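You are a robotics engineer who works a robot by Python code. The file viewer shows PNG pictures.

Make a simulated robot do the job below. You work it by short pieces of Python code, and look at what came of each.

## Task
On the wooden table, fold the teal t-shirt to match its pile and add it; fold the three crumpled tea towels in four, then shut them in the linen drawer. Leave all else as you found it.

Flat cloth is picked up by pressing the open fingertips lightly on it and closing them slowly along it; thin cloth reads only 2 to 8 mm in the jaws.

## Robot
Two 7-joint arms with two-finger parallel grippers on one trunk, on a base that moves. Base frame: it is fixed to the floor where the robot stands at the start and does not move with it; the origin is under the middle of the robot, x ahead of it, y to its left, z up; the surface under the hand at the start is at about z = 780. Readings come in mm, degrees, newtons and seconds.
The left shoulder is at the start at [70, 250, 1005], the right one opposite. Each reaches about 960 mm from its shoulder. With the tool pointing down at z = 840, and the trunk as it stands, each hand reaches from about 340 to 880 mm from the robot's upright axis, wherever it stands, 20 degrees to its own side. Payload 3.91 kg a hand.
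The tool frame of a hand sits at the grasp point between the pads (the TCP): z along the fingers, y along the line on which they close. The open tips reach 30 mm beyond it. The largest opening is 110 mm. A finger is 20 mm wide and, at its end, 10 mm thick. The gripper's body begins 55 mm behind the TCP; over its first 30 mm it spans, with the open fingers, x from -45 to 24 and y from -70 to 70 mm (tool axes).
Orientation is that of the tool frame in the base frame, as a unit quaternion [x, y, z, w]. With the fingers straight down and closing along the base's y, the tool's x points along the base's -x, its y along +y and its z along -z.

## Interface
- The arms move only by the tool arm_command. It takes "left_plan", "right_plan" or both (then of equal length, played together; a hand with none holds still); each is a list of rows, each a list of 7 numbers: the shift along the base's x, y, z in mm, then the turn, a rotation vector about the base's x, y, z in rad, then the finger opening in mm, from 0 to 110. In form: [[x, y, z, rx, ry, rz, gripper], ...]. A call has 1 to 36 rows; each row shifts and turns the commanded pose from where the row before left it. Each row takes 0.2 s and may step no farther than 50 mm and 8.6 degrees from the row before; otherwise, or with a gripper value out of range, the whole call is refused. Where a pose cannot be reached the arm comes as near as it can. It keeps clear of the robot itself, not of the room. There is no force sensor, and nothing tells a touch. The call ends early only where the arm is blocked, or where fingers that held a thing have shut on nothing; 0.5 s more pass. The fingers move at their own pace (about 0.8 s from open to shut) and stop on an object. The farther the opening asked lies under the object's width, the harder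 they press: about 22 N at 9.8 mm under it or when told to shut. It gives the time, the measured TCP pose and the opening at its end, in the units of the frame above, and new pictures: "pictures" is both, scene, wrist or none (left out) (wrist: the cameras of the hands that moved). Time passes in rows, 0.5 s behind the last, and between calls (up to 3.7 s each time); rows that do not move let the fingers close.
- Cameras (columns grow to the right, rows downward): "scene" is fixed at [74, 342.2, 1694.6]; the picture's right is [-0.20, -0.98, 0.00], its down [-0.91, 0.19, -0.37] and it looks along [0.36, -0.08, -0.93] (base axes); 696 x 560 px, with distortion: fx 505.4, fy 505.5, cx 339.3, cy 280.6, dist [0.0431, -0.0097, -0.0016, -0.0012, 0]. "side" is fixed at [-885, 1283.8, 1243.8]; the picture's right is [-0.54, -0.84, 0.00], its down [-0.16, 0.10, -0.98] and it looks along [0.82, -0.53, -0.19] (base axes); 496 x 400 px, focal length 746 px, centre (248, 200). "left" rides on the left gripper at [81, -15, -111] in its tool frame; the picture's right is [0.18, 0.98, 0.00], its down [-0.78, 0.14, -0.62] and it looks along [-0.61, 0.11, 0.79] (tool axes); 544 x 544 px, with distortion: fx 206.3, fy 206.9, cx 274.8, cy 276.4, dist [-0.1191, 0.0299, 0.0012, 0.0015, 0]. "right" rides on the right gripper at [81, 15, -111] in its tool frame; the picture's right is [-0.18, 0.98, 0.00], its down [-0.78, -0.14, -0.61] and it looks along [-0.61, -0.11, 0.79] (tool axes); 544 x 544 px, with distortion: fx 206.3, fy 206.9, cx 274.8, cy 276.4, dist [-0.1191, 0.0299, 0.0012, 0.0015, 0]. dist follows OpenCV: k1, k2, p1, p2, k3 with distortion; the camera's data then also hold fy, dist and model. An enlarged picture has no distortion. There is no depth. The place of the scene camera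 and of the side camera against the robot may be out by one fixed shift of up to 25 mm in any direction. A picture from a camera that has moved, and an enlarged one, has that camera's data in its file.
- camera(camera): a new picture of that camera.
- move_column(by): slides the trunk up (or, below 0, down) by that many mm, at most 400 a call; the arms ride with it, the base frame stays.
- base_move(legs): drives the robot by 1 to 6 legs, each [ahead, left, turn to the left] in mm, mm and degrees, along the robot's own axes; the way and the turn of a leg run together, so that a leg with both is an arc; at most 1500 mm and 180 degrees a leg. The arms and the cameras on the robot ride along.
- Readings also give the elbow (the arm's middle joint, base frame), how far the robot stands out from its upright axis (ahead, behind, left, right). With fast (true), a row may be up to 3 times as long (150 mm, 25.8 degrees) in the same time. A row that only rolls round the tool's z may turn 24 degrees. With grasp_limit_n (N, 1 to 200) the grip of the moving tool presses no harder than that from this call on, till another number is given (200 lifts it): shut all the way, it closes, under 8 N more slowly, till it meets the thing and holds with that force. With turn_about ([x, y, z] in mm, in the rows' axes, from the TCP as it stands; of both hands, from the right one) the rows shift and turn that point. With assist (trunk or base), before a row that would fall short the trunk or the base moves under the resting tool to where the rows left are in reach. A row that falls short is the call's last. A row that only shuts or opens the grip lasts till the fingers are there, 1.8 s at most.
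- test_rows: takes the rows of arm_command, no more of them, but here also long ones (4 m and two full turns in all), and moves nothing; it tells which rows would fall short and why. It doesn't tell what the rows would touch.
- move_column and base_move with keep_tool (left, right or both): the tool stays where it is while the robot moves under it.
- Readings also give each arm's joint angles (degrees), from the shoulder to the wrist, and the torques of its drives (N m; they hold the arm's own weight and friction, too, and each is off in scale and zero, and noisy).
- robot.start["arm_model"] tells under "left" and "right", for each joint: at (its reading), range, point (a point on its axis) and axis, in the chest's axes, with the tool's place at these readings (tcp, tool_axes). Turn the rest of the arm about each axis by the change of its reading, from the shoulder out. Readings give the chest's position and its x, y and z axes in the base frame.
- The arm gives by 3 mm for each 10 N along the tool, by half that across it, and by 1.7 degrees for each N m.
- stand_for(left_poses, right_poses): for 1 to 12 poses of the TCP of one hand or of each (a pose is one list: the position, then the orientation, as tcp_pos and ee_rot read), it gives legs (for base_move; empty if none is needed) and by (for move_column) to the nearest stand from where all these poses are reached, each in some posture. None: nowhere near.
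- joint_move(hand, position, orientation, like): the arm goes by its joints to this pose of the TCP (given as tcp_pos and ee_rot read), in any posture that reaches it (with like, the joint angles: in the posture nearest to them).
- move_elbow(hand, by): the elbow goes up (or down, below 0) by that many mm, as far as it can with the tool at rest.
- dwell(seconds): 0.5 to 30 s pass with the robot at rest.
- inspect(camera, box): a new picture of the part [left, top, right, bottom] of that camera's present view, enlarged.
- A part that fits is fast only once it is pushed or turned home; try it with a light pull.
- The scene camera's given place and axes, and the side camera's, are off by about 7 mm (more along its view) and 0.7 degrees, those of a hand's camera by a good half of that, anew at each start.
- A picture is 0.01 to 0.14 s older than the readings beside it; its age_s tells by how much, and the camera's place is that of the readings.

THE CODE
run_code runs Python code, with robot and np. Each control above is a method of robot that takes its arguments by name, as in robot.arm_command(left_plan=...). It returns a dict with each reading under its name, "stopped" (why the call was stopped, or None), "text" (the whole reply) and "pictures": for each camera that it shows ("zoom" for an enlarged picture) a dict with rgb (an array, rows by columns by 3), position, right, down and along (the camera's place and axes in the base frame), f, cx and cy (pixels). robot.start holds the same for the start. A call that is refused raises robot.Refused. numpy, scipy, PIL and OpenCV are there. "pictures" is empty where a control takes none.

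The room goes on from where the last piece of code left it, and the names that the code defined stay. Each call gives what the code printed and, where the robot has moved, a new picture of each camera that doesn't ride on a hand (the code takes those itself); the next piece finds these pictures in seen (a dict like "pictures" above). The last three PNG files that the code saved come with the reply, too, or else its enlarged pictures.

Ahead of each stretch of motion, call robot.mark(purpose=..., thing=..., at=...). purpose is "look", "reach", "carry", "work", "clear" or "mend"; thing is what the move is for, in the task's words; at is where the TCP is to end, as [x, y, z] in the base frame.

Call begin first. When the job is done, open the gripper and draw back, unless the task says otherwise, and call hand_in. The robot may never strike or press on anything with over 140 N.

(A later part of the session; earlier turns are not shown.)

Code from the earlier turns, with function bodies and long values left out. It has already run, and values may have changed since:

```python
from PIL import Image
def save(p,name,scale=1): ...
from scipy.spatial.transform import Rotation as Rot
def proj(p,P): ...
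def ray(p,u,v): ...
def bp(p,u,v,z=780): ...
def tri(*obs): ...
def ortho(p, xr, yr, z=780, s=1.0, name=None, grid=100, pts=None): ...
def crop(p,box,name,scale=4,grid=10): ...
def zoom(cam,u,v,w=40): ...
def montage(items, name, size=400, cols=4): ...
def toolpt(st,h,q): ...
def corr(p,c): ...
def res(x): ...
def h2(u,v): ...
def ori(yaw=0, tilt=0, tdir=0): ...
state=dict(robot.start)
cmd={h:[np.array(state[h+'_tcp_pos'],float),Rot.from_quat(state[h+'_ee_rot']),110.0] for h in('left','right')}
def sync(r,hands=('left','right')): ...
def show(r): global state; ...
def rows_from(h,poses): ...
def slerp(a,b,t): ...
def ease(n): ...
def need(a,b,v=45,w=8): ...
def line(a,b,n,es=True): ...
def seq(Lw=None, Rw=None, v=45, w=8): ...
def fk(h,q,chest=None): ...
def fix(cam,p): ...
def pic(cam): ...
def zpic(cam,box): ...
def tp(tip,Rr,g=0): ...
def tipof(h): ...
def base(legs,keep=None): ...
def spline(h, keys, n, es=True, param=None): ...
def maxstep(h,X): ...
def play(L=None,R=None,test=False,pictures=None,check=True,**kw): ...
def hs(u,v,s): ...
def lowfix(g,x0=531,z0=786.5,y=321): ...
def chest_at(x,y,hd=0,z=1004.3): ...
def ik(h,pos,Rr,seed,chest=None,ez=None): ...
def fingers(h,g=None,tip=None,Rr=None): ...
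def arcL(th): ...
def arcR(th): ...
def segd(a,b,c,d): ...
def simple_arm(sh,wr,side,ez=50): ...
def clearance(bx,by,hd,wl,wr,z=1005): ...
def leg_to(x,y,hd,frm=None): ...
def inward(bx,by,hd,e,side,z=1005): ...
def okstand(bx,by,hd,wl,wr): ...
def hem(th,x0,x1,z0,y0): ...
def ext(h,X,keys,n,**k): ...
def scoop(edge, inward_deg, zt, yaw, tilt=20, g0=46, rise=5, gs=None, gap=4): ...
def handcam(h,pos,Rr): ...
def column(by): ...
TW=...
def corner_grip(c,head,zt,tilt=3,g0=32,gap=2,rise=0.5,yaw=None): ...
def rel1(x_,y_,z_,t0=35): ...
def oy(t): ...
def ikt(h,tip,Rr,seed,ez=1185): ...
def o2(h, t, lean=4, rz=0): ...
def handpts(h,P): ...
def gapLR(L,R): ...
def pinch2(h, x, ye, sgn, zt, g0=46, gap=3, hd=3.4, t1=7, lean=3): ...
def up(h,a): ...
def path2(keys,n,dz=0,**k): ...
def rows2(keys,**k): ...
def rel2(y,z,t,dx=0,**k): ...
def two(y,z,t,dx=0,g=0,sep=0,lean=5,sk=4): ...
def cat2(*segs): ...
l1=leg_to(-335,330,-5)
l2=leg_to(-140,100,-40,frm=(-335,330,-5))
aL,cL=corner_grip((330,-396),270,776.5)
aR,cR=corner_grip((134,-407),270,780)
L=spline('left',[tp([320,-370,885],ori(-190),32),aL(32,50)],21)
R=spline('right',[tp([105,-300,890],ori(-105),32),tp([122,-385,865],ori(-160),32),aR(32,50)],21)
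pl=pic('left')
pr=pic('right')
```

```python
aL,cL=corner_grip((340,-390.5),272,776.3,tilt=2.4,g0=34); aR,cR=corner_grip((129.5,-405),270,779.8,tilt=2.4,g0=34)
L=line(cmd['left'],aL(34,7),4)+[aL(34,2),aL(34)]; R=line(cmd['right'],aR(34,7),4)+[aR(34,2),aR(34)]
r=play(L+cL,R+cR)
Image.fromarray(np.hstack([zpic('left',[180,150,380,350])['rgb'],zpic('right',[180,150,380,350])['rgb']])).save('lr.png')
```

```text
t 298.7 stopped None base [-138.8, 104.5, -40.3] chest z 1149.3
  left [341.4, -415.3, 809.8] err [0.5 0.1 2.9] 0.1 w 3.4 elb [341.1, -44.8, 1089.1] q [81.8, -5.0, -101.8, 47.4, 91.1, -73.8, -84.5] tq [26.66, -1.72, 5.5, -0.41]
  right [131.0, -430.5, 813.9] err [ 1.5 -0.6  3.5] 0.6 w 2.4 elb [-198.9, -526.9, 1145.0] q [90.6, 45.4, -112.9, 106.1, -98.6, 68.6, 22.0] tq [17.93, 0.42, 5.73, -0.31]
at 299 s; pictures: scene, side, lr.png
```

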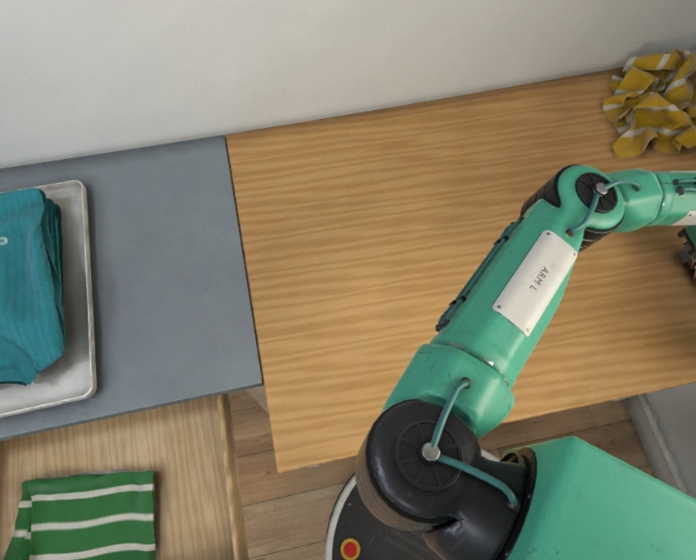

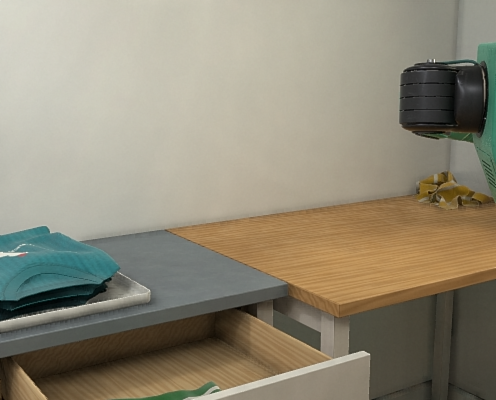

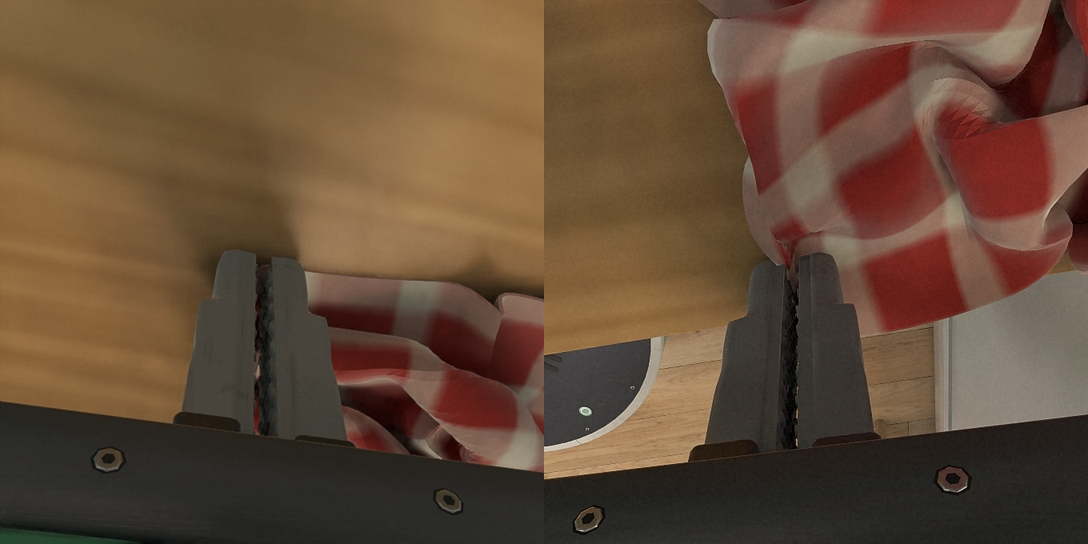

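```python
def front(ah,sep,z,lat=0,t=0,tdir=0,dzr=3,b=None,g=0):
    bx,by,bh=state['robot x, y, heading'] if b is None else b
    Rz=Rot.from_euler('z',bh,degrees=True); o=Rz*ori(-90,t,tdir)
    return tp(np.array([bx,by,0])+Rz.apply([ah,lat+sep/2,z]),o,g),tp(np.array([bx,by,0])+Rz.apply([ah,lat-sep/2,z+dzr]),o,g)
a,b=front(500,285,1170)
L=spline('left',[tp([345,-395,860],ori(-172),0),tp([350,-270,1020],ori(-150),0),a],18)
R=spline('right',[tp([138,-415,863],ori(-174),0),tp([150,-365,1023],ori(-152),0),b],18)
print(maxstep('left',L),[round(np.linalg.norm(l[0]-r_[0])) for l,r_ in zip(L,R)])
robot.mark(purpose='work',thing='red checked tea towel: open it out',at=list(a[0]))
r=play(L,R)
save(zpic('side',[296,0,496,260]),'z.png',1.3)
Image.fromarray(np.hstack([pic('left')['rgb'],pic('right')['rgb']])).save('lr.png')
```

```text
(np.float64(31.0), np.float64(3.2)) [211, 211, 210, 210, 210, 211, 213, 216, 220, 224, 230, 236, 243, 251, 259, 269, 279, 285]
t 303.5 stopped None base [-138.8, 104.5, -40.3] chest z 1150.2
  left [334.3, -111.3, 1198.4] err [-0.4 -1.1 -1.6] 0.3 w 2.9 elb [446.1, 233.1, 1307.1] q [118.2, 37.2, -88.3, 105.1, 116.8, -101.8, -18.5] tq [23.06, -2.6, 10.12, -3.07]
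  right [150.0, -328.8, 1202.7] err [-0.4 -1.2 -0.3] 0.3 w 2.4 elb [-177.0, -488.9, 1312.1] q [119.4, 37.6, -89.4, 104.8, -62.4, 101.2, -19.9] tq [21.9, -2.05, 9.54, -4.01]
at 304 s; pictures: scene, side, z.png, lr.png
```

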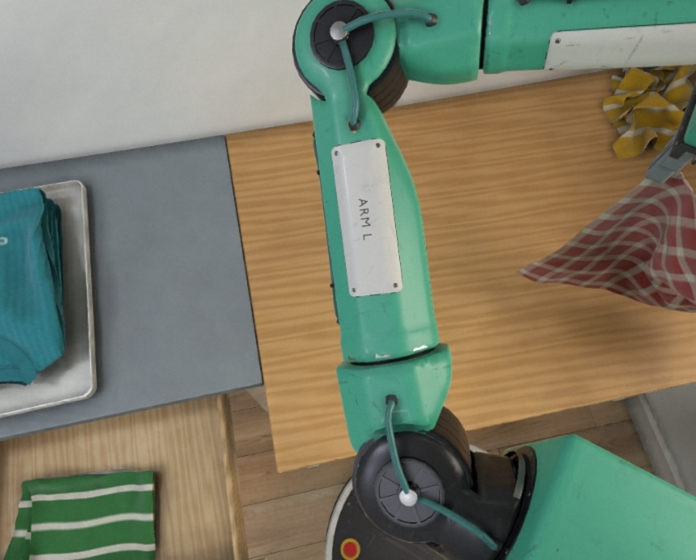

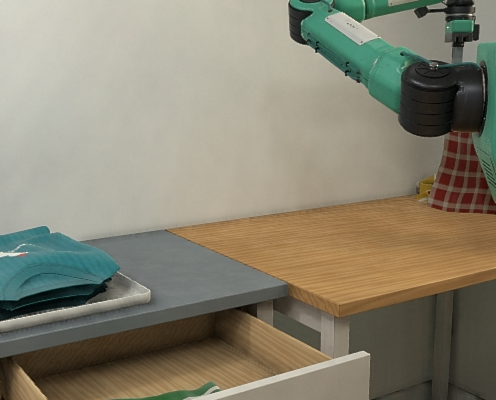

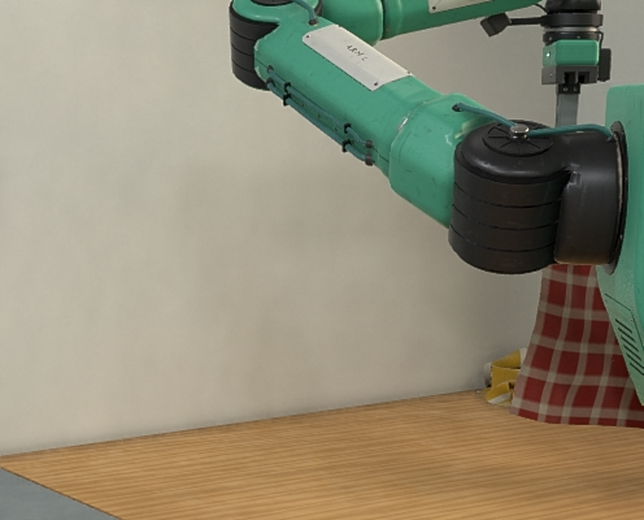

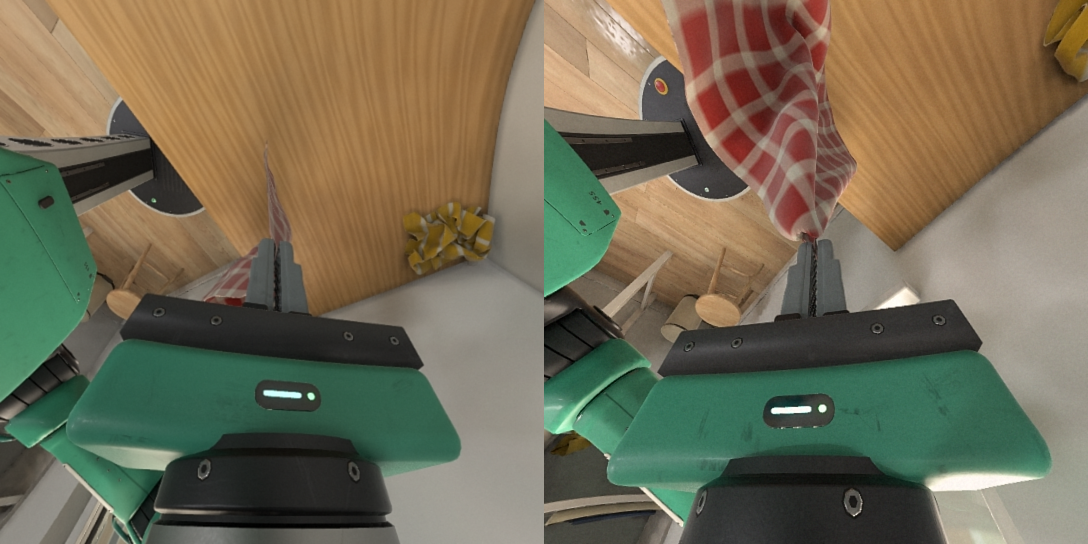

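```python
robot.mark(purpose='carry',thing='red checked tea towel to the middle of the table',at=[361,247,1200])
r=base([leg_to(-139,104,0)])
zs=zpic('side',[236,0,496,280]); save(zs,'z.png',1.5)
ps=pic('scene')
```

```text
t 306.3 stopped None base [-136.8, 111.8, 0.2] chest z 1150.1
  left [363.2, 246.2, 1198.9] err [0. 0. 0.] 0.0 w 1.9 elb [224.9, 581.0, 1307.0] q [118.2, 37.1, -88.3, 105.0, 116.9, -101.8, -18.6] tq [22.44, -2.7, 10.33, -3.23]
  right [364.1, -38.7, 1202.7] err [0. 0. 0.] 0.0 w 2.6 elb [219.0, -373.0, 1312.0] q [119.4, 37.6, -89.4, 104.7, -62.5, 101.2, -20.0] tq [20.39, -2.23, 9.82, -3.48]
at 307 s; pictures: scene, side, z.png
```

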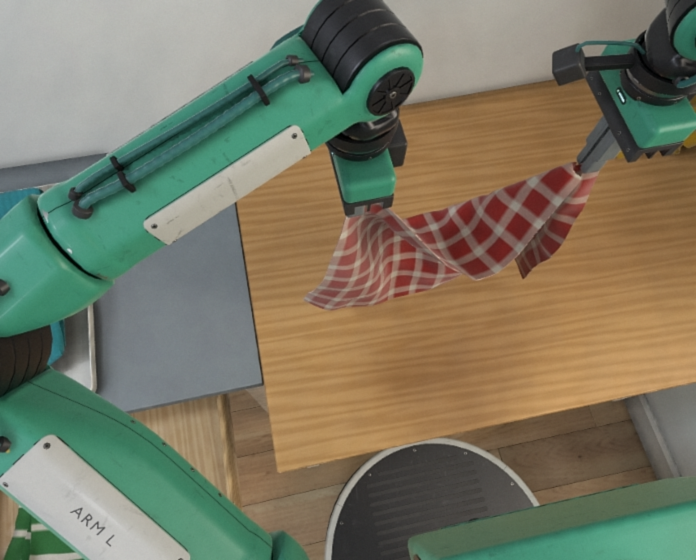

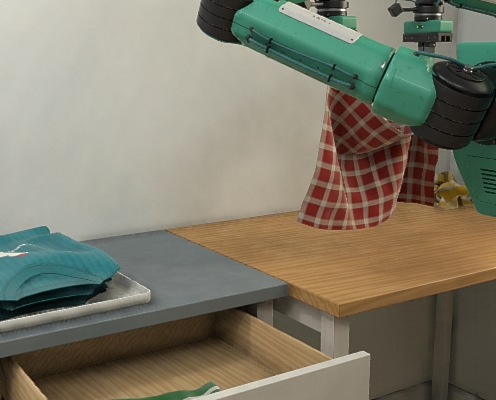

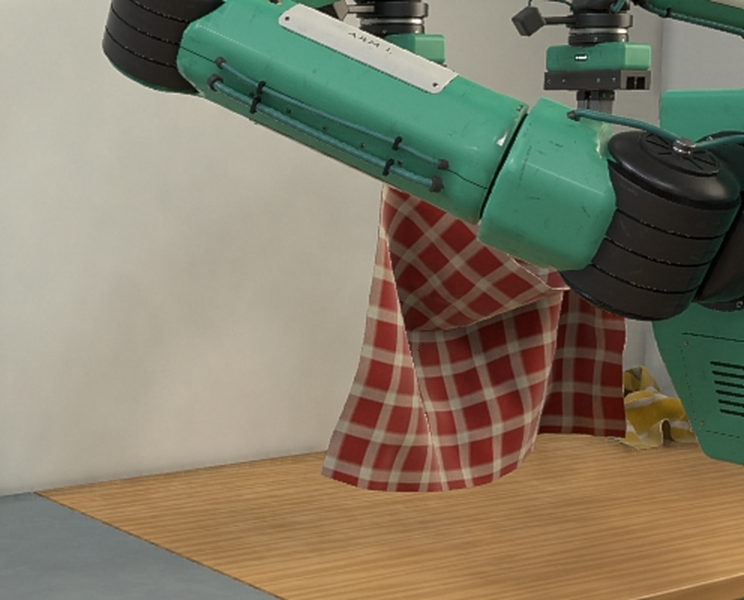

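```python
zc=zpic('scene',[290,130,610,340]); save(zc,'zc.png',1.6)
S,e=tri((zs,567/1.5,290/1.5),(ps,478,279)); print(S,e)
tl=np.array(state['left_tcp_pos'])-[0,0,30]; tr_=np.array(state['right_tcp_pos'])-[0,0,30]
print(np.linalg.norm(S-tl),np.linalg.norm(S-tr_))
B,e=tri((zs,322/1.5,476/1.5),(ps,305,298)); print(B,e,np.linalg.norm(B-tl))
B2,e=tri((zs,624/1.5,437/1.5),(ps,523,278)); print(B2,e,np.linalg.norm(B2-tr_))
Image.fromarray(np.hstack([zpic('left',[220,190,330,300])['rgb'],zpic('right',[210,190,320,300])['rgb']])).save('lr.png')
```

```text
[ 284.173   80.289 1053.931] [6.2, 6.2]
216.7707267219698 186.15286835575674
[376.024 315.534 870.865] [2.1, 2.1] 306.26258935734666
[330.181 -64.915 876.31 ] [7.0, 7.0] 299.47462870393235
at 309 s; pictures: zc.png, lr.png
```

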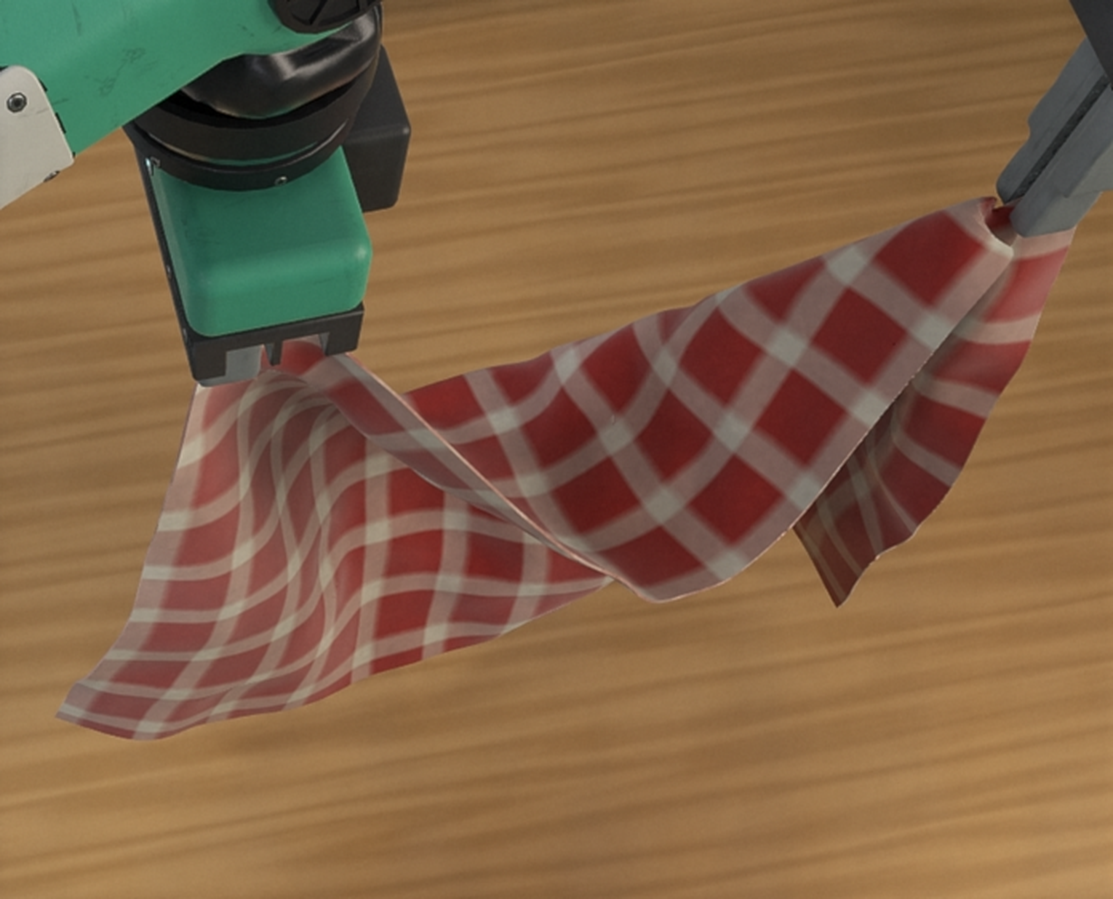

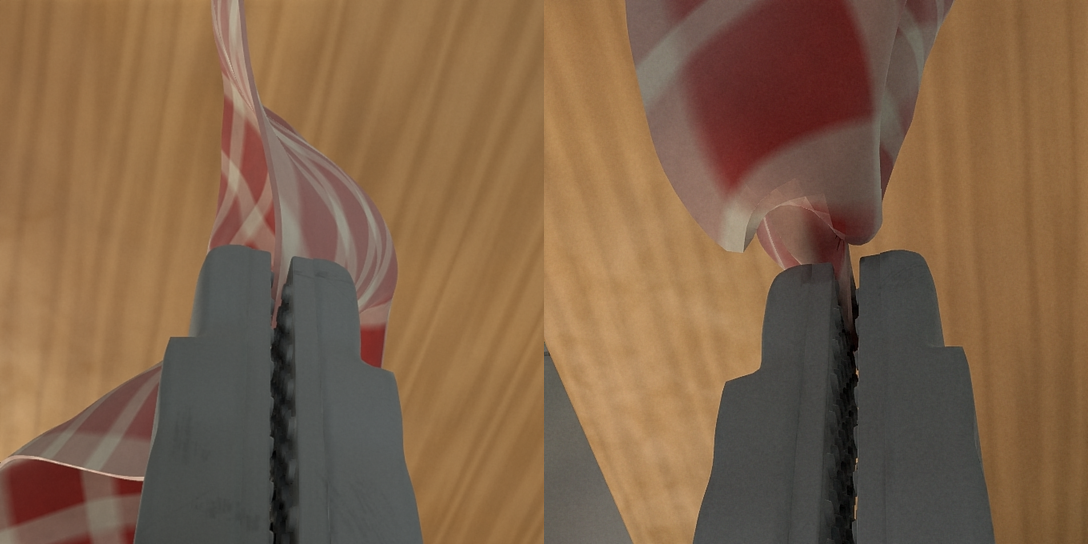

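```python
B0=(-137,112,0)
a,b=front(425,405,1125,b=B0)
L=line(cmd['left'],a,7); R=line(cmd['right'],b,7)
robot.mark(purpose='work',thing='red checked tea towel: spread it',at=list(a[0]))
r=play(L,R)
zs=zpic('side',[236,0,496,280]); save(zs,'z.png',1.5)
zc=zpic('scene',[200,180,696,430]); save(zc,'zc.png',1.6)
```

```text
t 311.3 stopped None base [-136.8, 111.8, 0.2] chest z 1150.3
  left [288.6, 314.7, 1155.4] err [0.6 0.2 0.4] 0.5 w 1.9 elb [167.1, 658.0, 1272.8] q [117.5, 51.9, -88.0, 122.8, 117.4, -100.2, -15.9] tq [18.32, -4.37, 9.27, -3.24]
  right [287.7, -90.0, 1157.7] err [-0.3  0.5 -0.3] 0.2 w 2.6 elb [173.0, -437.1, 1281.1] q [118.2, 49.7, -88.5, 122.4, -62.2, 99.3, -14.8] tq [18.0, -3.47, 8.11, -3.46]
at 312 s; pictures: scene, side, z.png, zc.png
```

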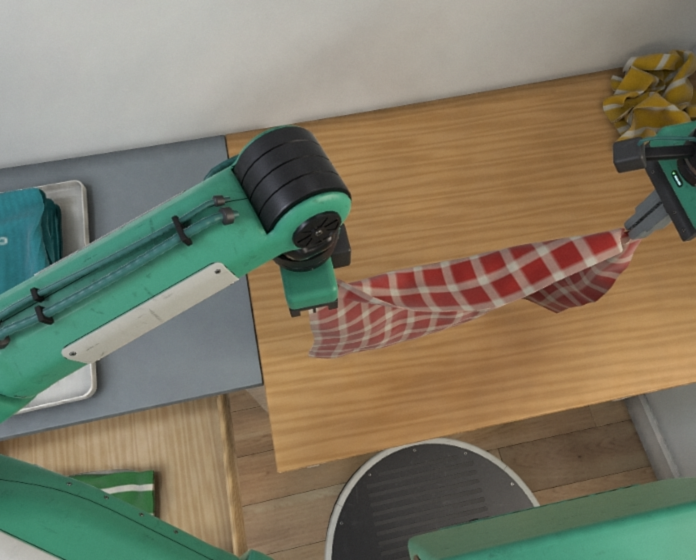

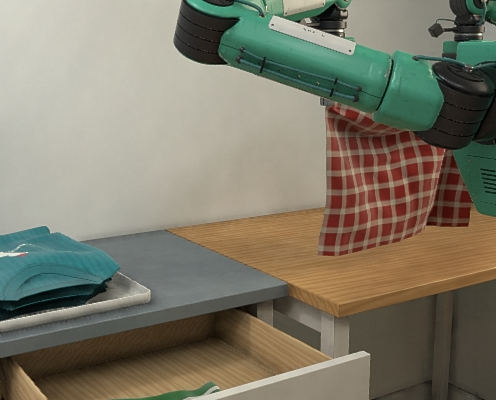

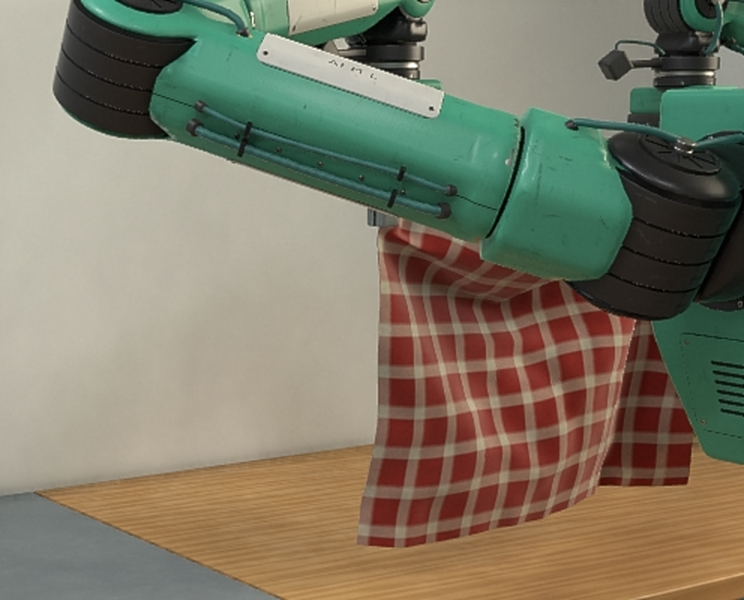

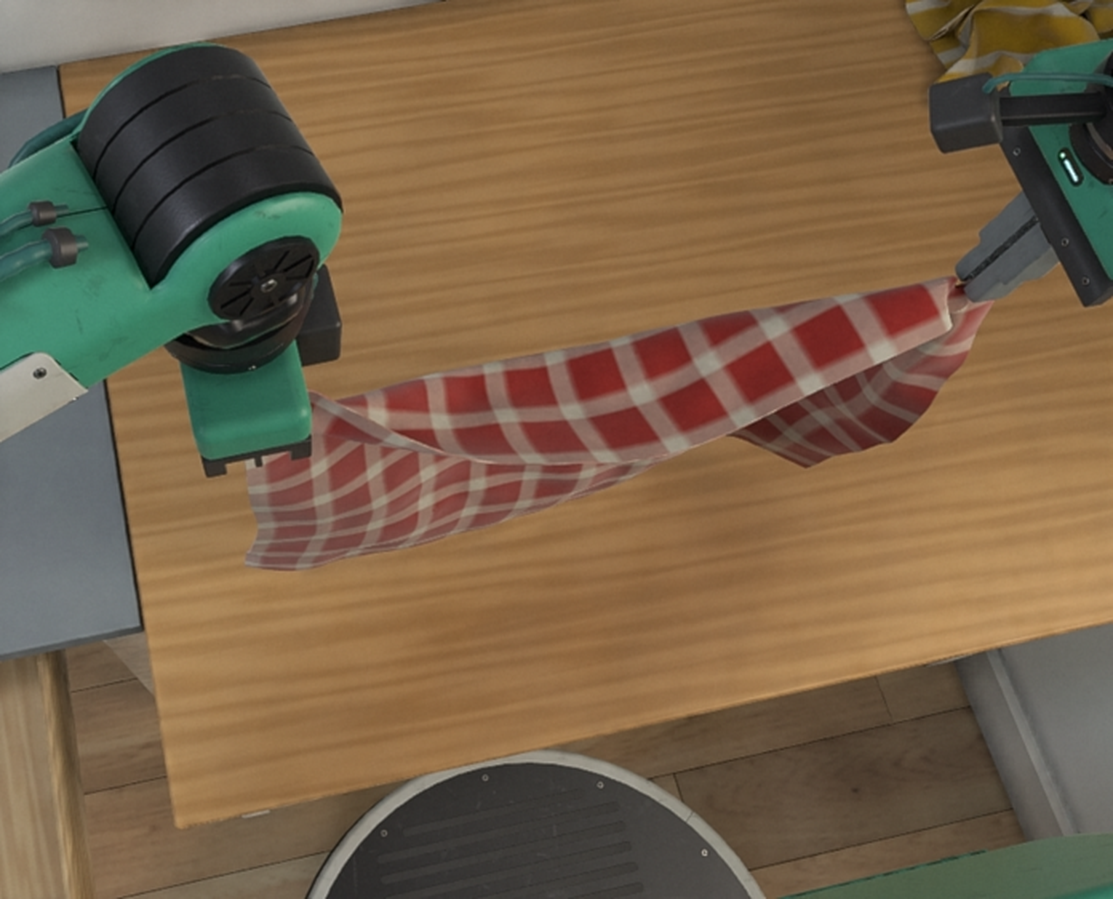

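```python
tl=np.array(state['left_tcp_pos'])-[0,0,30]; tr_=np.array(state['right_tcp_pos'])-[0,0,30]
print(proj(zc,tl)*1.6,proj(zc,tr_)*1.6,proj(zs,tl)*1.5)
edge=[(325,408),(380,438),(450,457),(520,463),(600,462),(670,452),(750,423),(820,390),(880,362),(945,328)]
side=[(420,222),(480,245),(565,280),(600,310)]
rs=np.array([ray(zc,u/1.6,v/1.6) for u,v in edge])
for z in(1120,1100,1085,1070):
    P=np.array([bp(zc,u/1.6,v/1.6,z) for u,v in edge]); print(z,P[[0,3,4,5,7,9],:2].round().tolist(), (proj(zs,P[[1,3,4,5]])*1.5).round().tolist())
B,e=tri((zs,358/1.5,545/1.5),(zc,246/1.6,564/1.6)); print(B,e,np.linalg.norm(B-tl))
save(zpic('side',[310,80,460,180]),'z.png',1.5)
```

```text
[245.41  420.834] [968.48  281.583] [380.75  228.078]
1120 [[289.0, 272.0], [239.0, 179.0], [231.0, 138.0], [228.0, 100.0], [246.0, 10.0], [266.0, -71.0]] [[451.0, 232.0], [524.0, 232.0], [561.0, 230.0], [591.0, 229.0]]
1100 [[297.0, 270.0], [244.0, 174.0], [236.0, 131.0], [234.0, 92.0], [252.0, -1.0], [273.0, -85.0]] [[447.0, 253.0], [523.0, 252.0], [561.0, 250.0], [591.0, 249.0]]
1085 [[303.0, 268.0], [249.0, 170.0], [240.0, 126.0], [238.0, 86.0], [256.0, -10.0], [278.0, -96.0]] [[445.0, 268.0], [522.0, 267.0], [561.0, 265.0], [592.0, 263.0]]
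1070 [[308.0, 267.0], [253.0, 166.0], [244.0, 121.0], [242.0, 80.0], [261.0, -18.0], [284.0, -106.0]] [[443.0, 283.0], [522.0, 282.0], [561.0, 280.0], [592.0, 278.0]]
[291.25  330.342 819.408] [1.6, 1.6] 306.4029013890802
at 314 s; pictures: z.png
```

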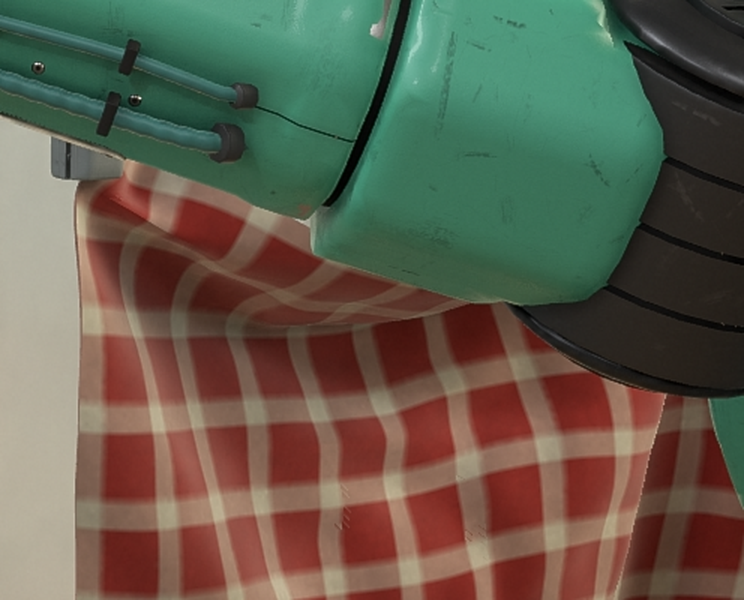

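```python
a,b=front(414,422,1102,b=B0)
r=play(line(cmd['left'],a,3),line(cmd['right'],b,3))
zs=zpic('side',[286,60,496,280]); save(zs,'z.png',1.5)
zc=zpic('scene',[200,180,696,430]); save(zc,'zc.png',1.6)
```

```text
t 315.7 stopped None base [-136.8, 111.8, 0.2] chest z 1150.0
  left [277.2, 322.6, 1131.7] err [ 0.2 -0.4 -0.3] 0.4 w 1.9 elb [158.1, 669.0, 1258.9] q [115.8, 54.3, -88.6, 126.4, 115.6, -98.7, -15.4] tq [18.34, -4.57, 8.89, -3.09]
  right [277.3, -98.6, 1134.1] err [ 0.3  0.4 -0.9] 0.2 w 2.6 elb [164.0, -447.9, 1270.9] q [117.5, 52.1, -90.3, 126.0, -63.8, 97.3, -14.5] tq [16.22, -4.64, 7.43, -3.42]
at 316 s; pictures: scene, side, z.png, zc.png
```

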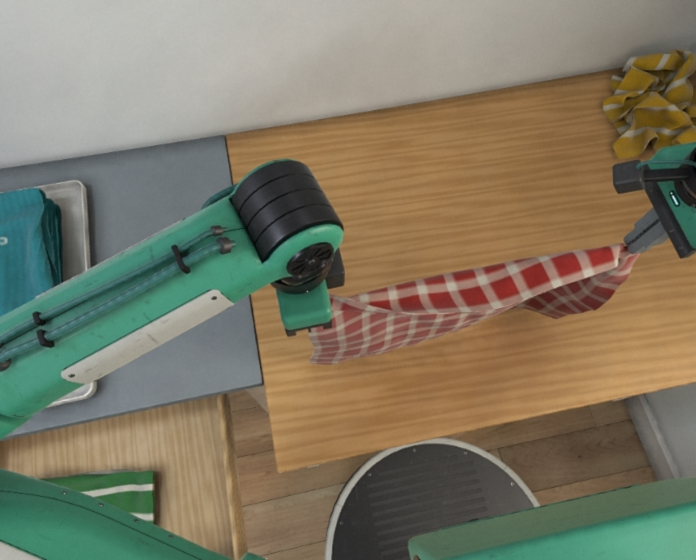

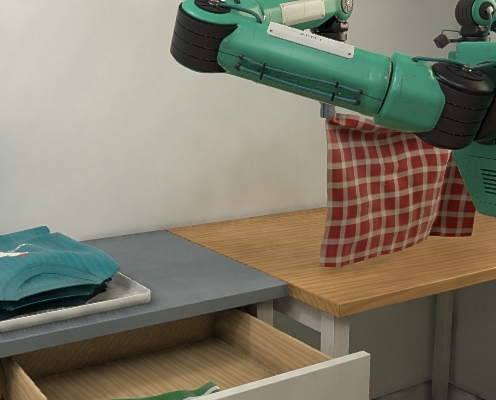

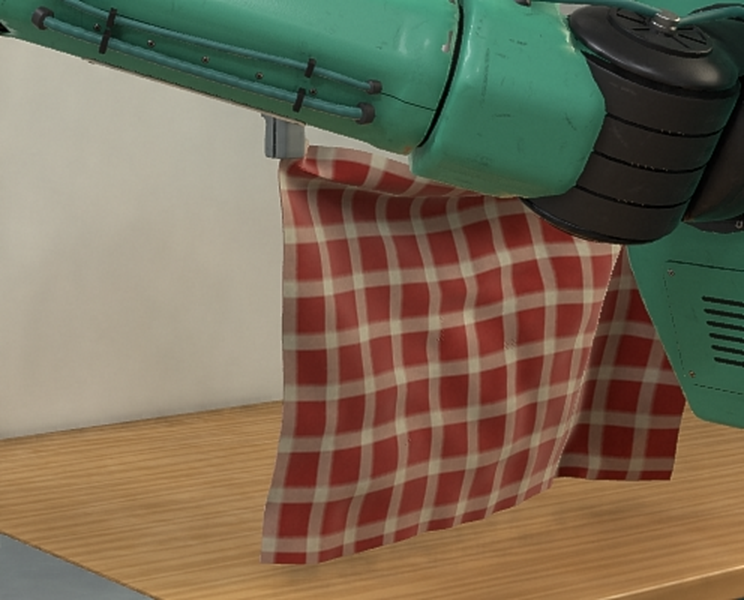

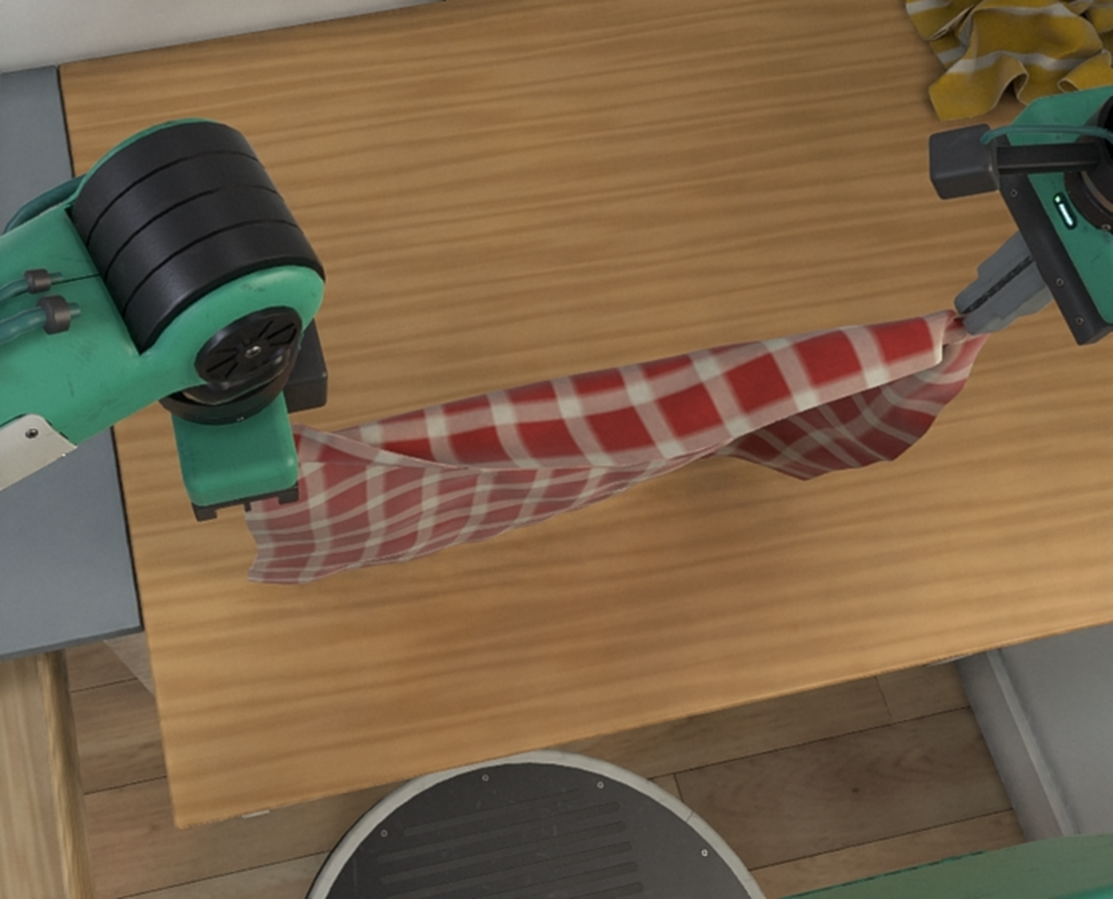

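```python
def fpath(keys,n,sep,lat=0,b=None):
    b=B0 if b is None else b
    K=[front(x-b[0],sep,z,lat,t,0,b=b) for x,z,t in keys]
    P=np.array([cmd['left'][0]]+[q[0][0] for q in K]); par=np.r_[0,np.cumsum(np.maximum(np.linalg.norm(np.diff(P,axis=0),axis=1),1))]
    return spline('left',[k[0] for k in K],n,param=par),spline('right',[k[1] for k in K],n,param=par)
x0,z0=256,1086
a,b=front(x0-B0[0],432,z0+8,b=B0)
L=line(cmd['left'],a,3); R=line(cmd['right'],b,3)
sv=dict(cmd); cmd['left']=list(a); cmd['right']=list(b)
l,r_=fpath([(x0+30,z0-6,0),(x0+80,z0-45,0),(x0+175,z0-125,0),(x0+275,z0-190,0)],14,432); cmd.update(sv)
robot.mark(purpose='work',thing='red checked tea towel: lay it out',at=list(l[-1][0]))
r=play(L+l,R+r_)
ps=pic('scene'); ortho(ps,(200,600),(-180,420),z=782,s=1.7,name='o.png',grid=50)
save(zpic('side',[260,130,490,290]),'z.png',1.5)
```

```text
t 319.9 stopped None base [-136.8, 111.8, 0.2] chest z 1150.0
  left [531.2, 327.7, 925.7] err [ 0.2 -0.3 -0.3] 0.4 w 1.9 elb [262.8, 582.9, 1166.1] q [93.3, 37.5, -99.7, 85.0, 93.3, -82.6, -42.8] tq [28.67, 0.12, 11.45, -0.81]
  right [531.2, -103.9, 928.0] err [ 0.2  0.1 -1. ] 0.3 w 2.6 elb [266.9, -363.0, 1172.9] q [94.6, 35.8, -101.4, 84.7, -85.6, 81.8, -41.8] tq [25.89, 1.03, 10.09, -1.11]
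at 320 s; pictures: scene, side, o.png, z.png
```

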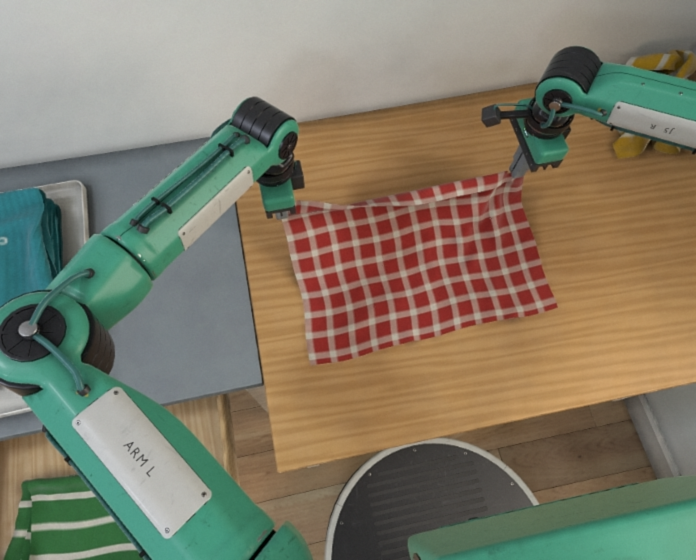

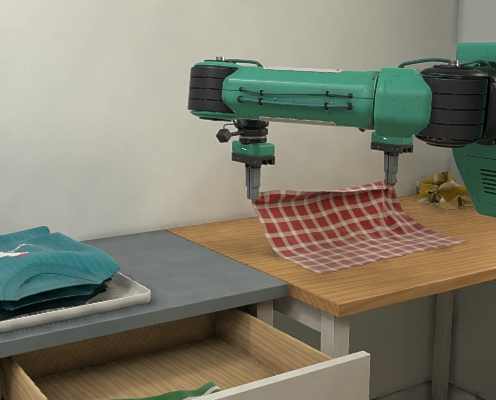

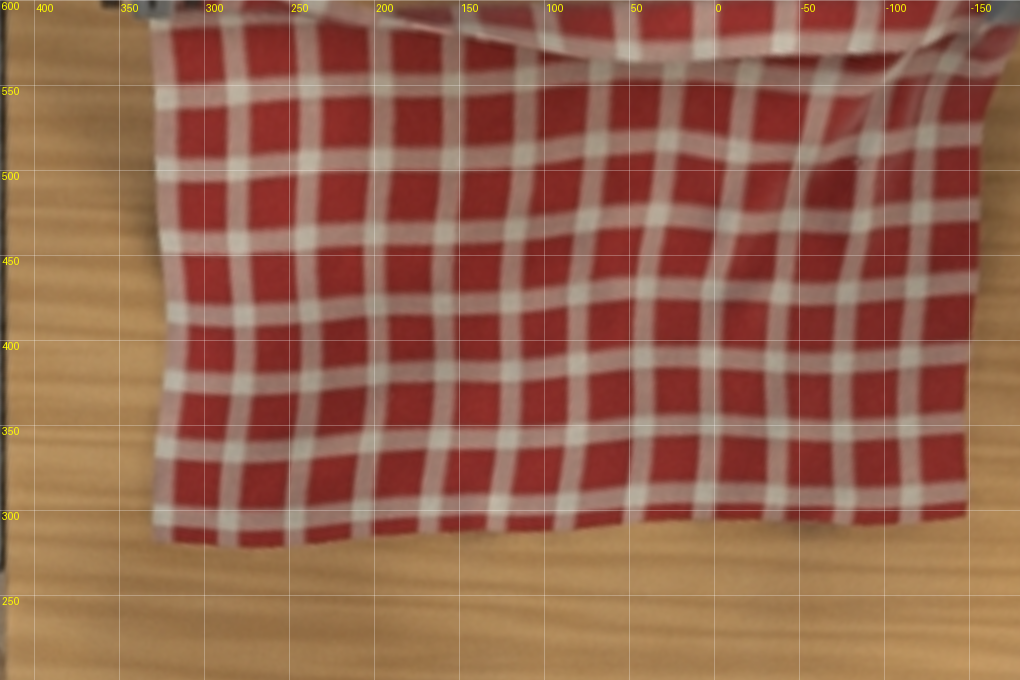

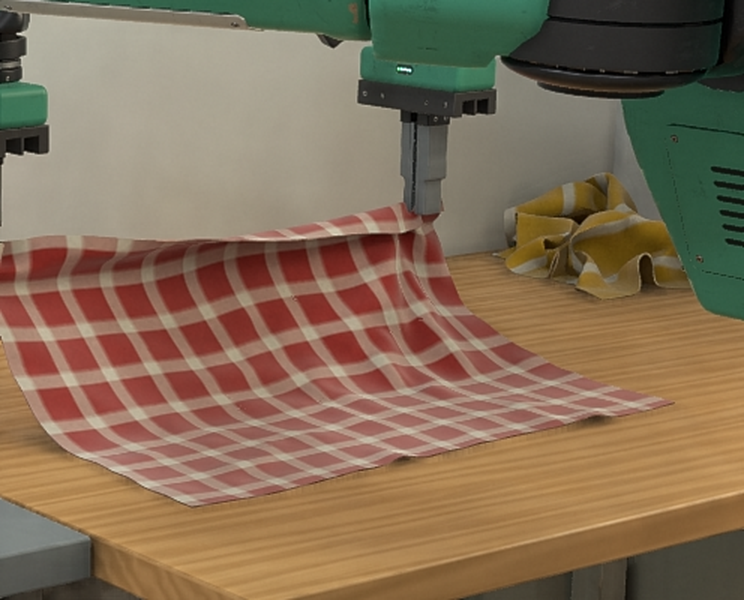

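```python
def fr2(x,z,t,sep,lat,sk,g=0):
    a,b=front(x-B0[0],sep,z,lat,t,0,b=B0,g=g); return a,(b[0]+[sk,0,0],b[1],g)
def fpath2(keys,n):
    K=[fr2(*k) for k in keys]
    P=np.array([cmd['left'][0]]+[q[0][0] for q in K]); par=np.r_[0,np.cumsum(np.maximum(np.linalg.norm(np.diff(P,axis=0),axis=1),1))]
    return spline('left',[k[0] for k in K],n,param=par),spline('right',[k[1] for k in K],n,param=par)
L,R=fpath2([(487,901,4,433,-2,4),(438,902,10,435,-4,9),(376,878,20,436,-7,15),(330,835,29,436,-8,19)],11)
robot.mark(purpose='work',thing='red checked tea towel: first fold',at=list(L[-1][0]))
r=play(L,R)
ps=pic('scene'); ortho(ps,(200,550),(-180,420),z=782,s=1.7,name='o.png',grid=50)
save(zpic('side',[260,150,490,290]),'z.png',1.5)
Image.fromarray(np.hstack([pic('left')['rgb'],pic('right')['rgb']])).save('lr.png')
```

```text
t 323.0 stopped None base [-136.8, 111.8, 0.2] chest z 1154.4
  left [314.8, 321.9, 861.3] err [-0.7 -0.1  0.1] 0.1 w 1.9 elb [170.0, 677.0, 1123.0] q [83.9, 56.1, -109.6, 138.0, 38.9, -75.8, 2.5] tq [18.03, 1.56, 8.89, 2.52]
  right [334.6, -113.9, 863.1] err [ 0.1  0.1 -1.1] 0.1 w 2.6 elb [172.9, -463.1, 1135.0] q [86.9, 55.4, -111.3, 135.1, -138.9, 73.0, 0.9] tq [16.18, 0.53, 8.15, 3.3]
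at 323 s; pictures: scene, side, o.png, z.png, lr.png
```

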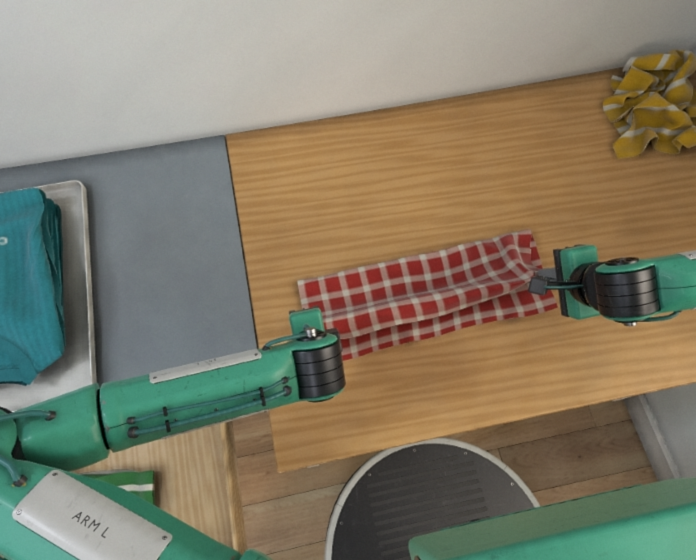

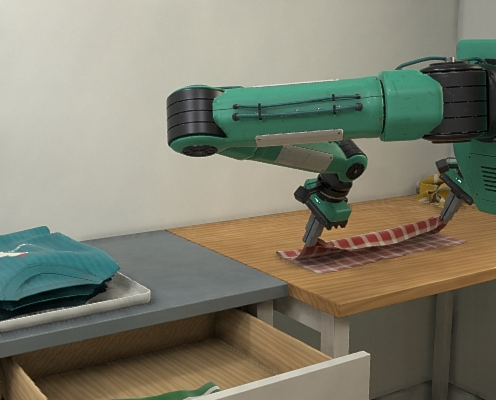

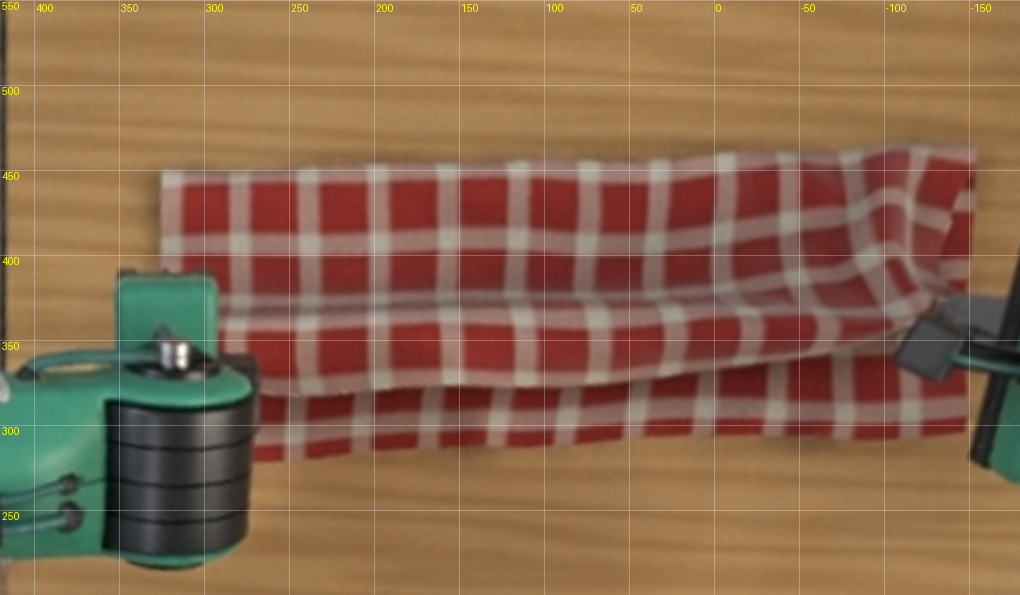

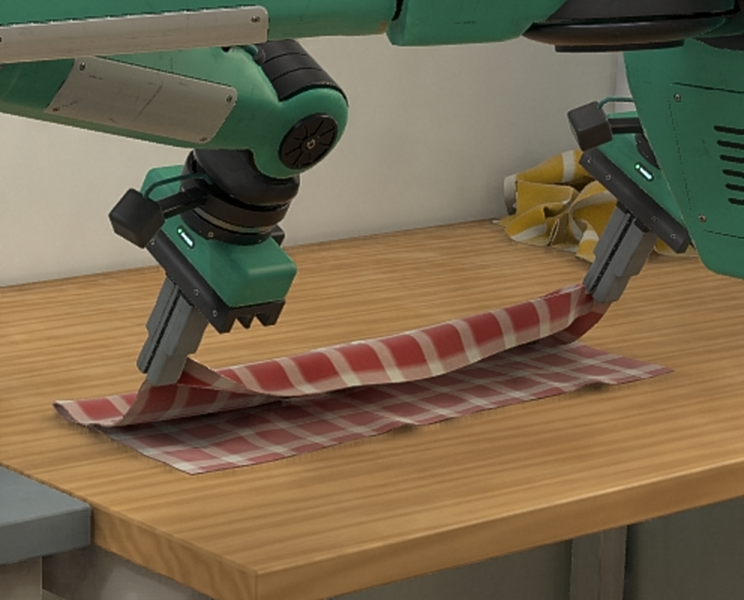

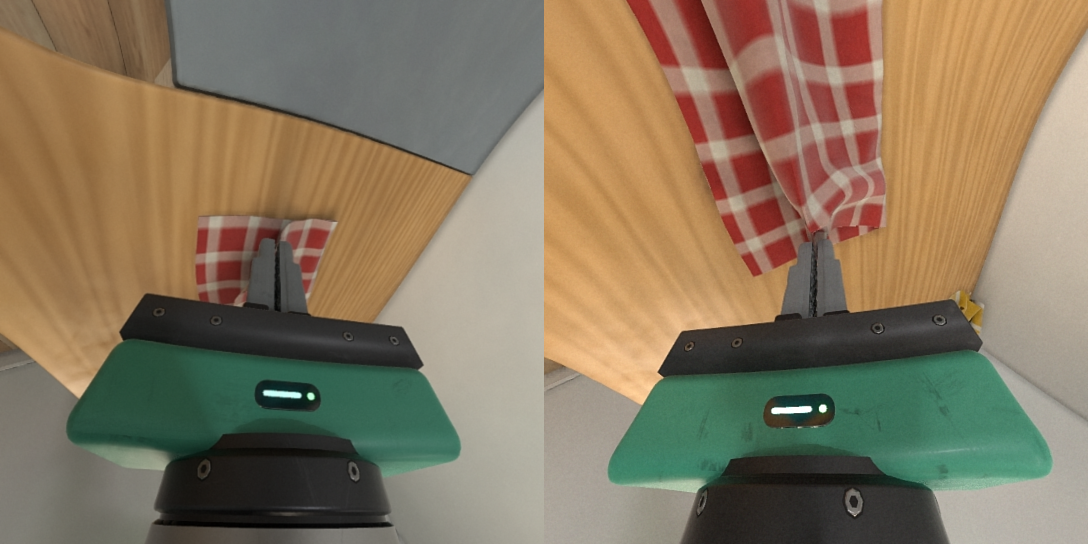

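```python
K=[fr2(319,820,31,437,-8,20),fr2(311,803,34,437,-8,20),fr2(311,791,35,437,-8,20)]
for a_,b_,c_,g in((0,3,1,14),(3,6,4,26),(19,8,11,28),(32,13,18,28),(34,34,25,30)):
    K.append(fr2(311-a_,791+b_,35-c_,437,-8,20,g))
robot.mark(purpose='work',thing='red checked tea towel: lay the edge down and let go',at=list(K[-1][0][0]))
r=play([k[0] for k in K],[k[1] for k in K])
ps=pic('scene'); ortho(ps,(200,550),(-180,420),z=782,s=1.7,name='o.png',grid=50)
save(zpic('side',[260,150,490,290]),'z.png',1.5)
Image.fromarray(np.hstack([pic('left')['rgb'],pic('right')['rgb']])).save('lr.png')
```

```text
t 325.5 stopped None base [-136.9, 111.8, 0.2] chest z 1152.8
  left [271.3, 322.2, 854.3] err [-0.5 -0.3 -0.2] 0.2 w 30.2 elb [173.9, 675.9, 1134.1] q [87.0, 55.8, -109.0, 136.6, 62.6, -75.8, -4.4] tq [17.02, -0.12, 8.72, 1.84]
  right [291.8, -114.2, 856.7] err [ 0.   0.3 -0.8] 0.2 w 29.8 elb [176.0, -462.0, 1145.0] q [89.7, 55.1, -110.4, 133.4, -114.9, 73.8, -7.2] tq [15.66, 0.08, 8.39, 1.44]
at 325 s; pictures: scene, side, o.png, z.png, lr.png
```

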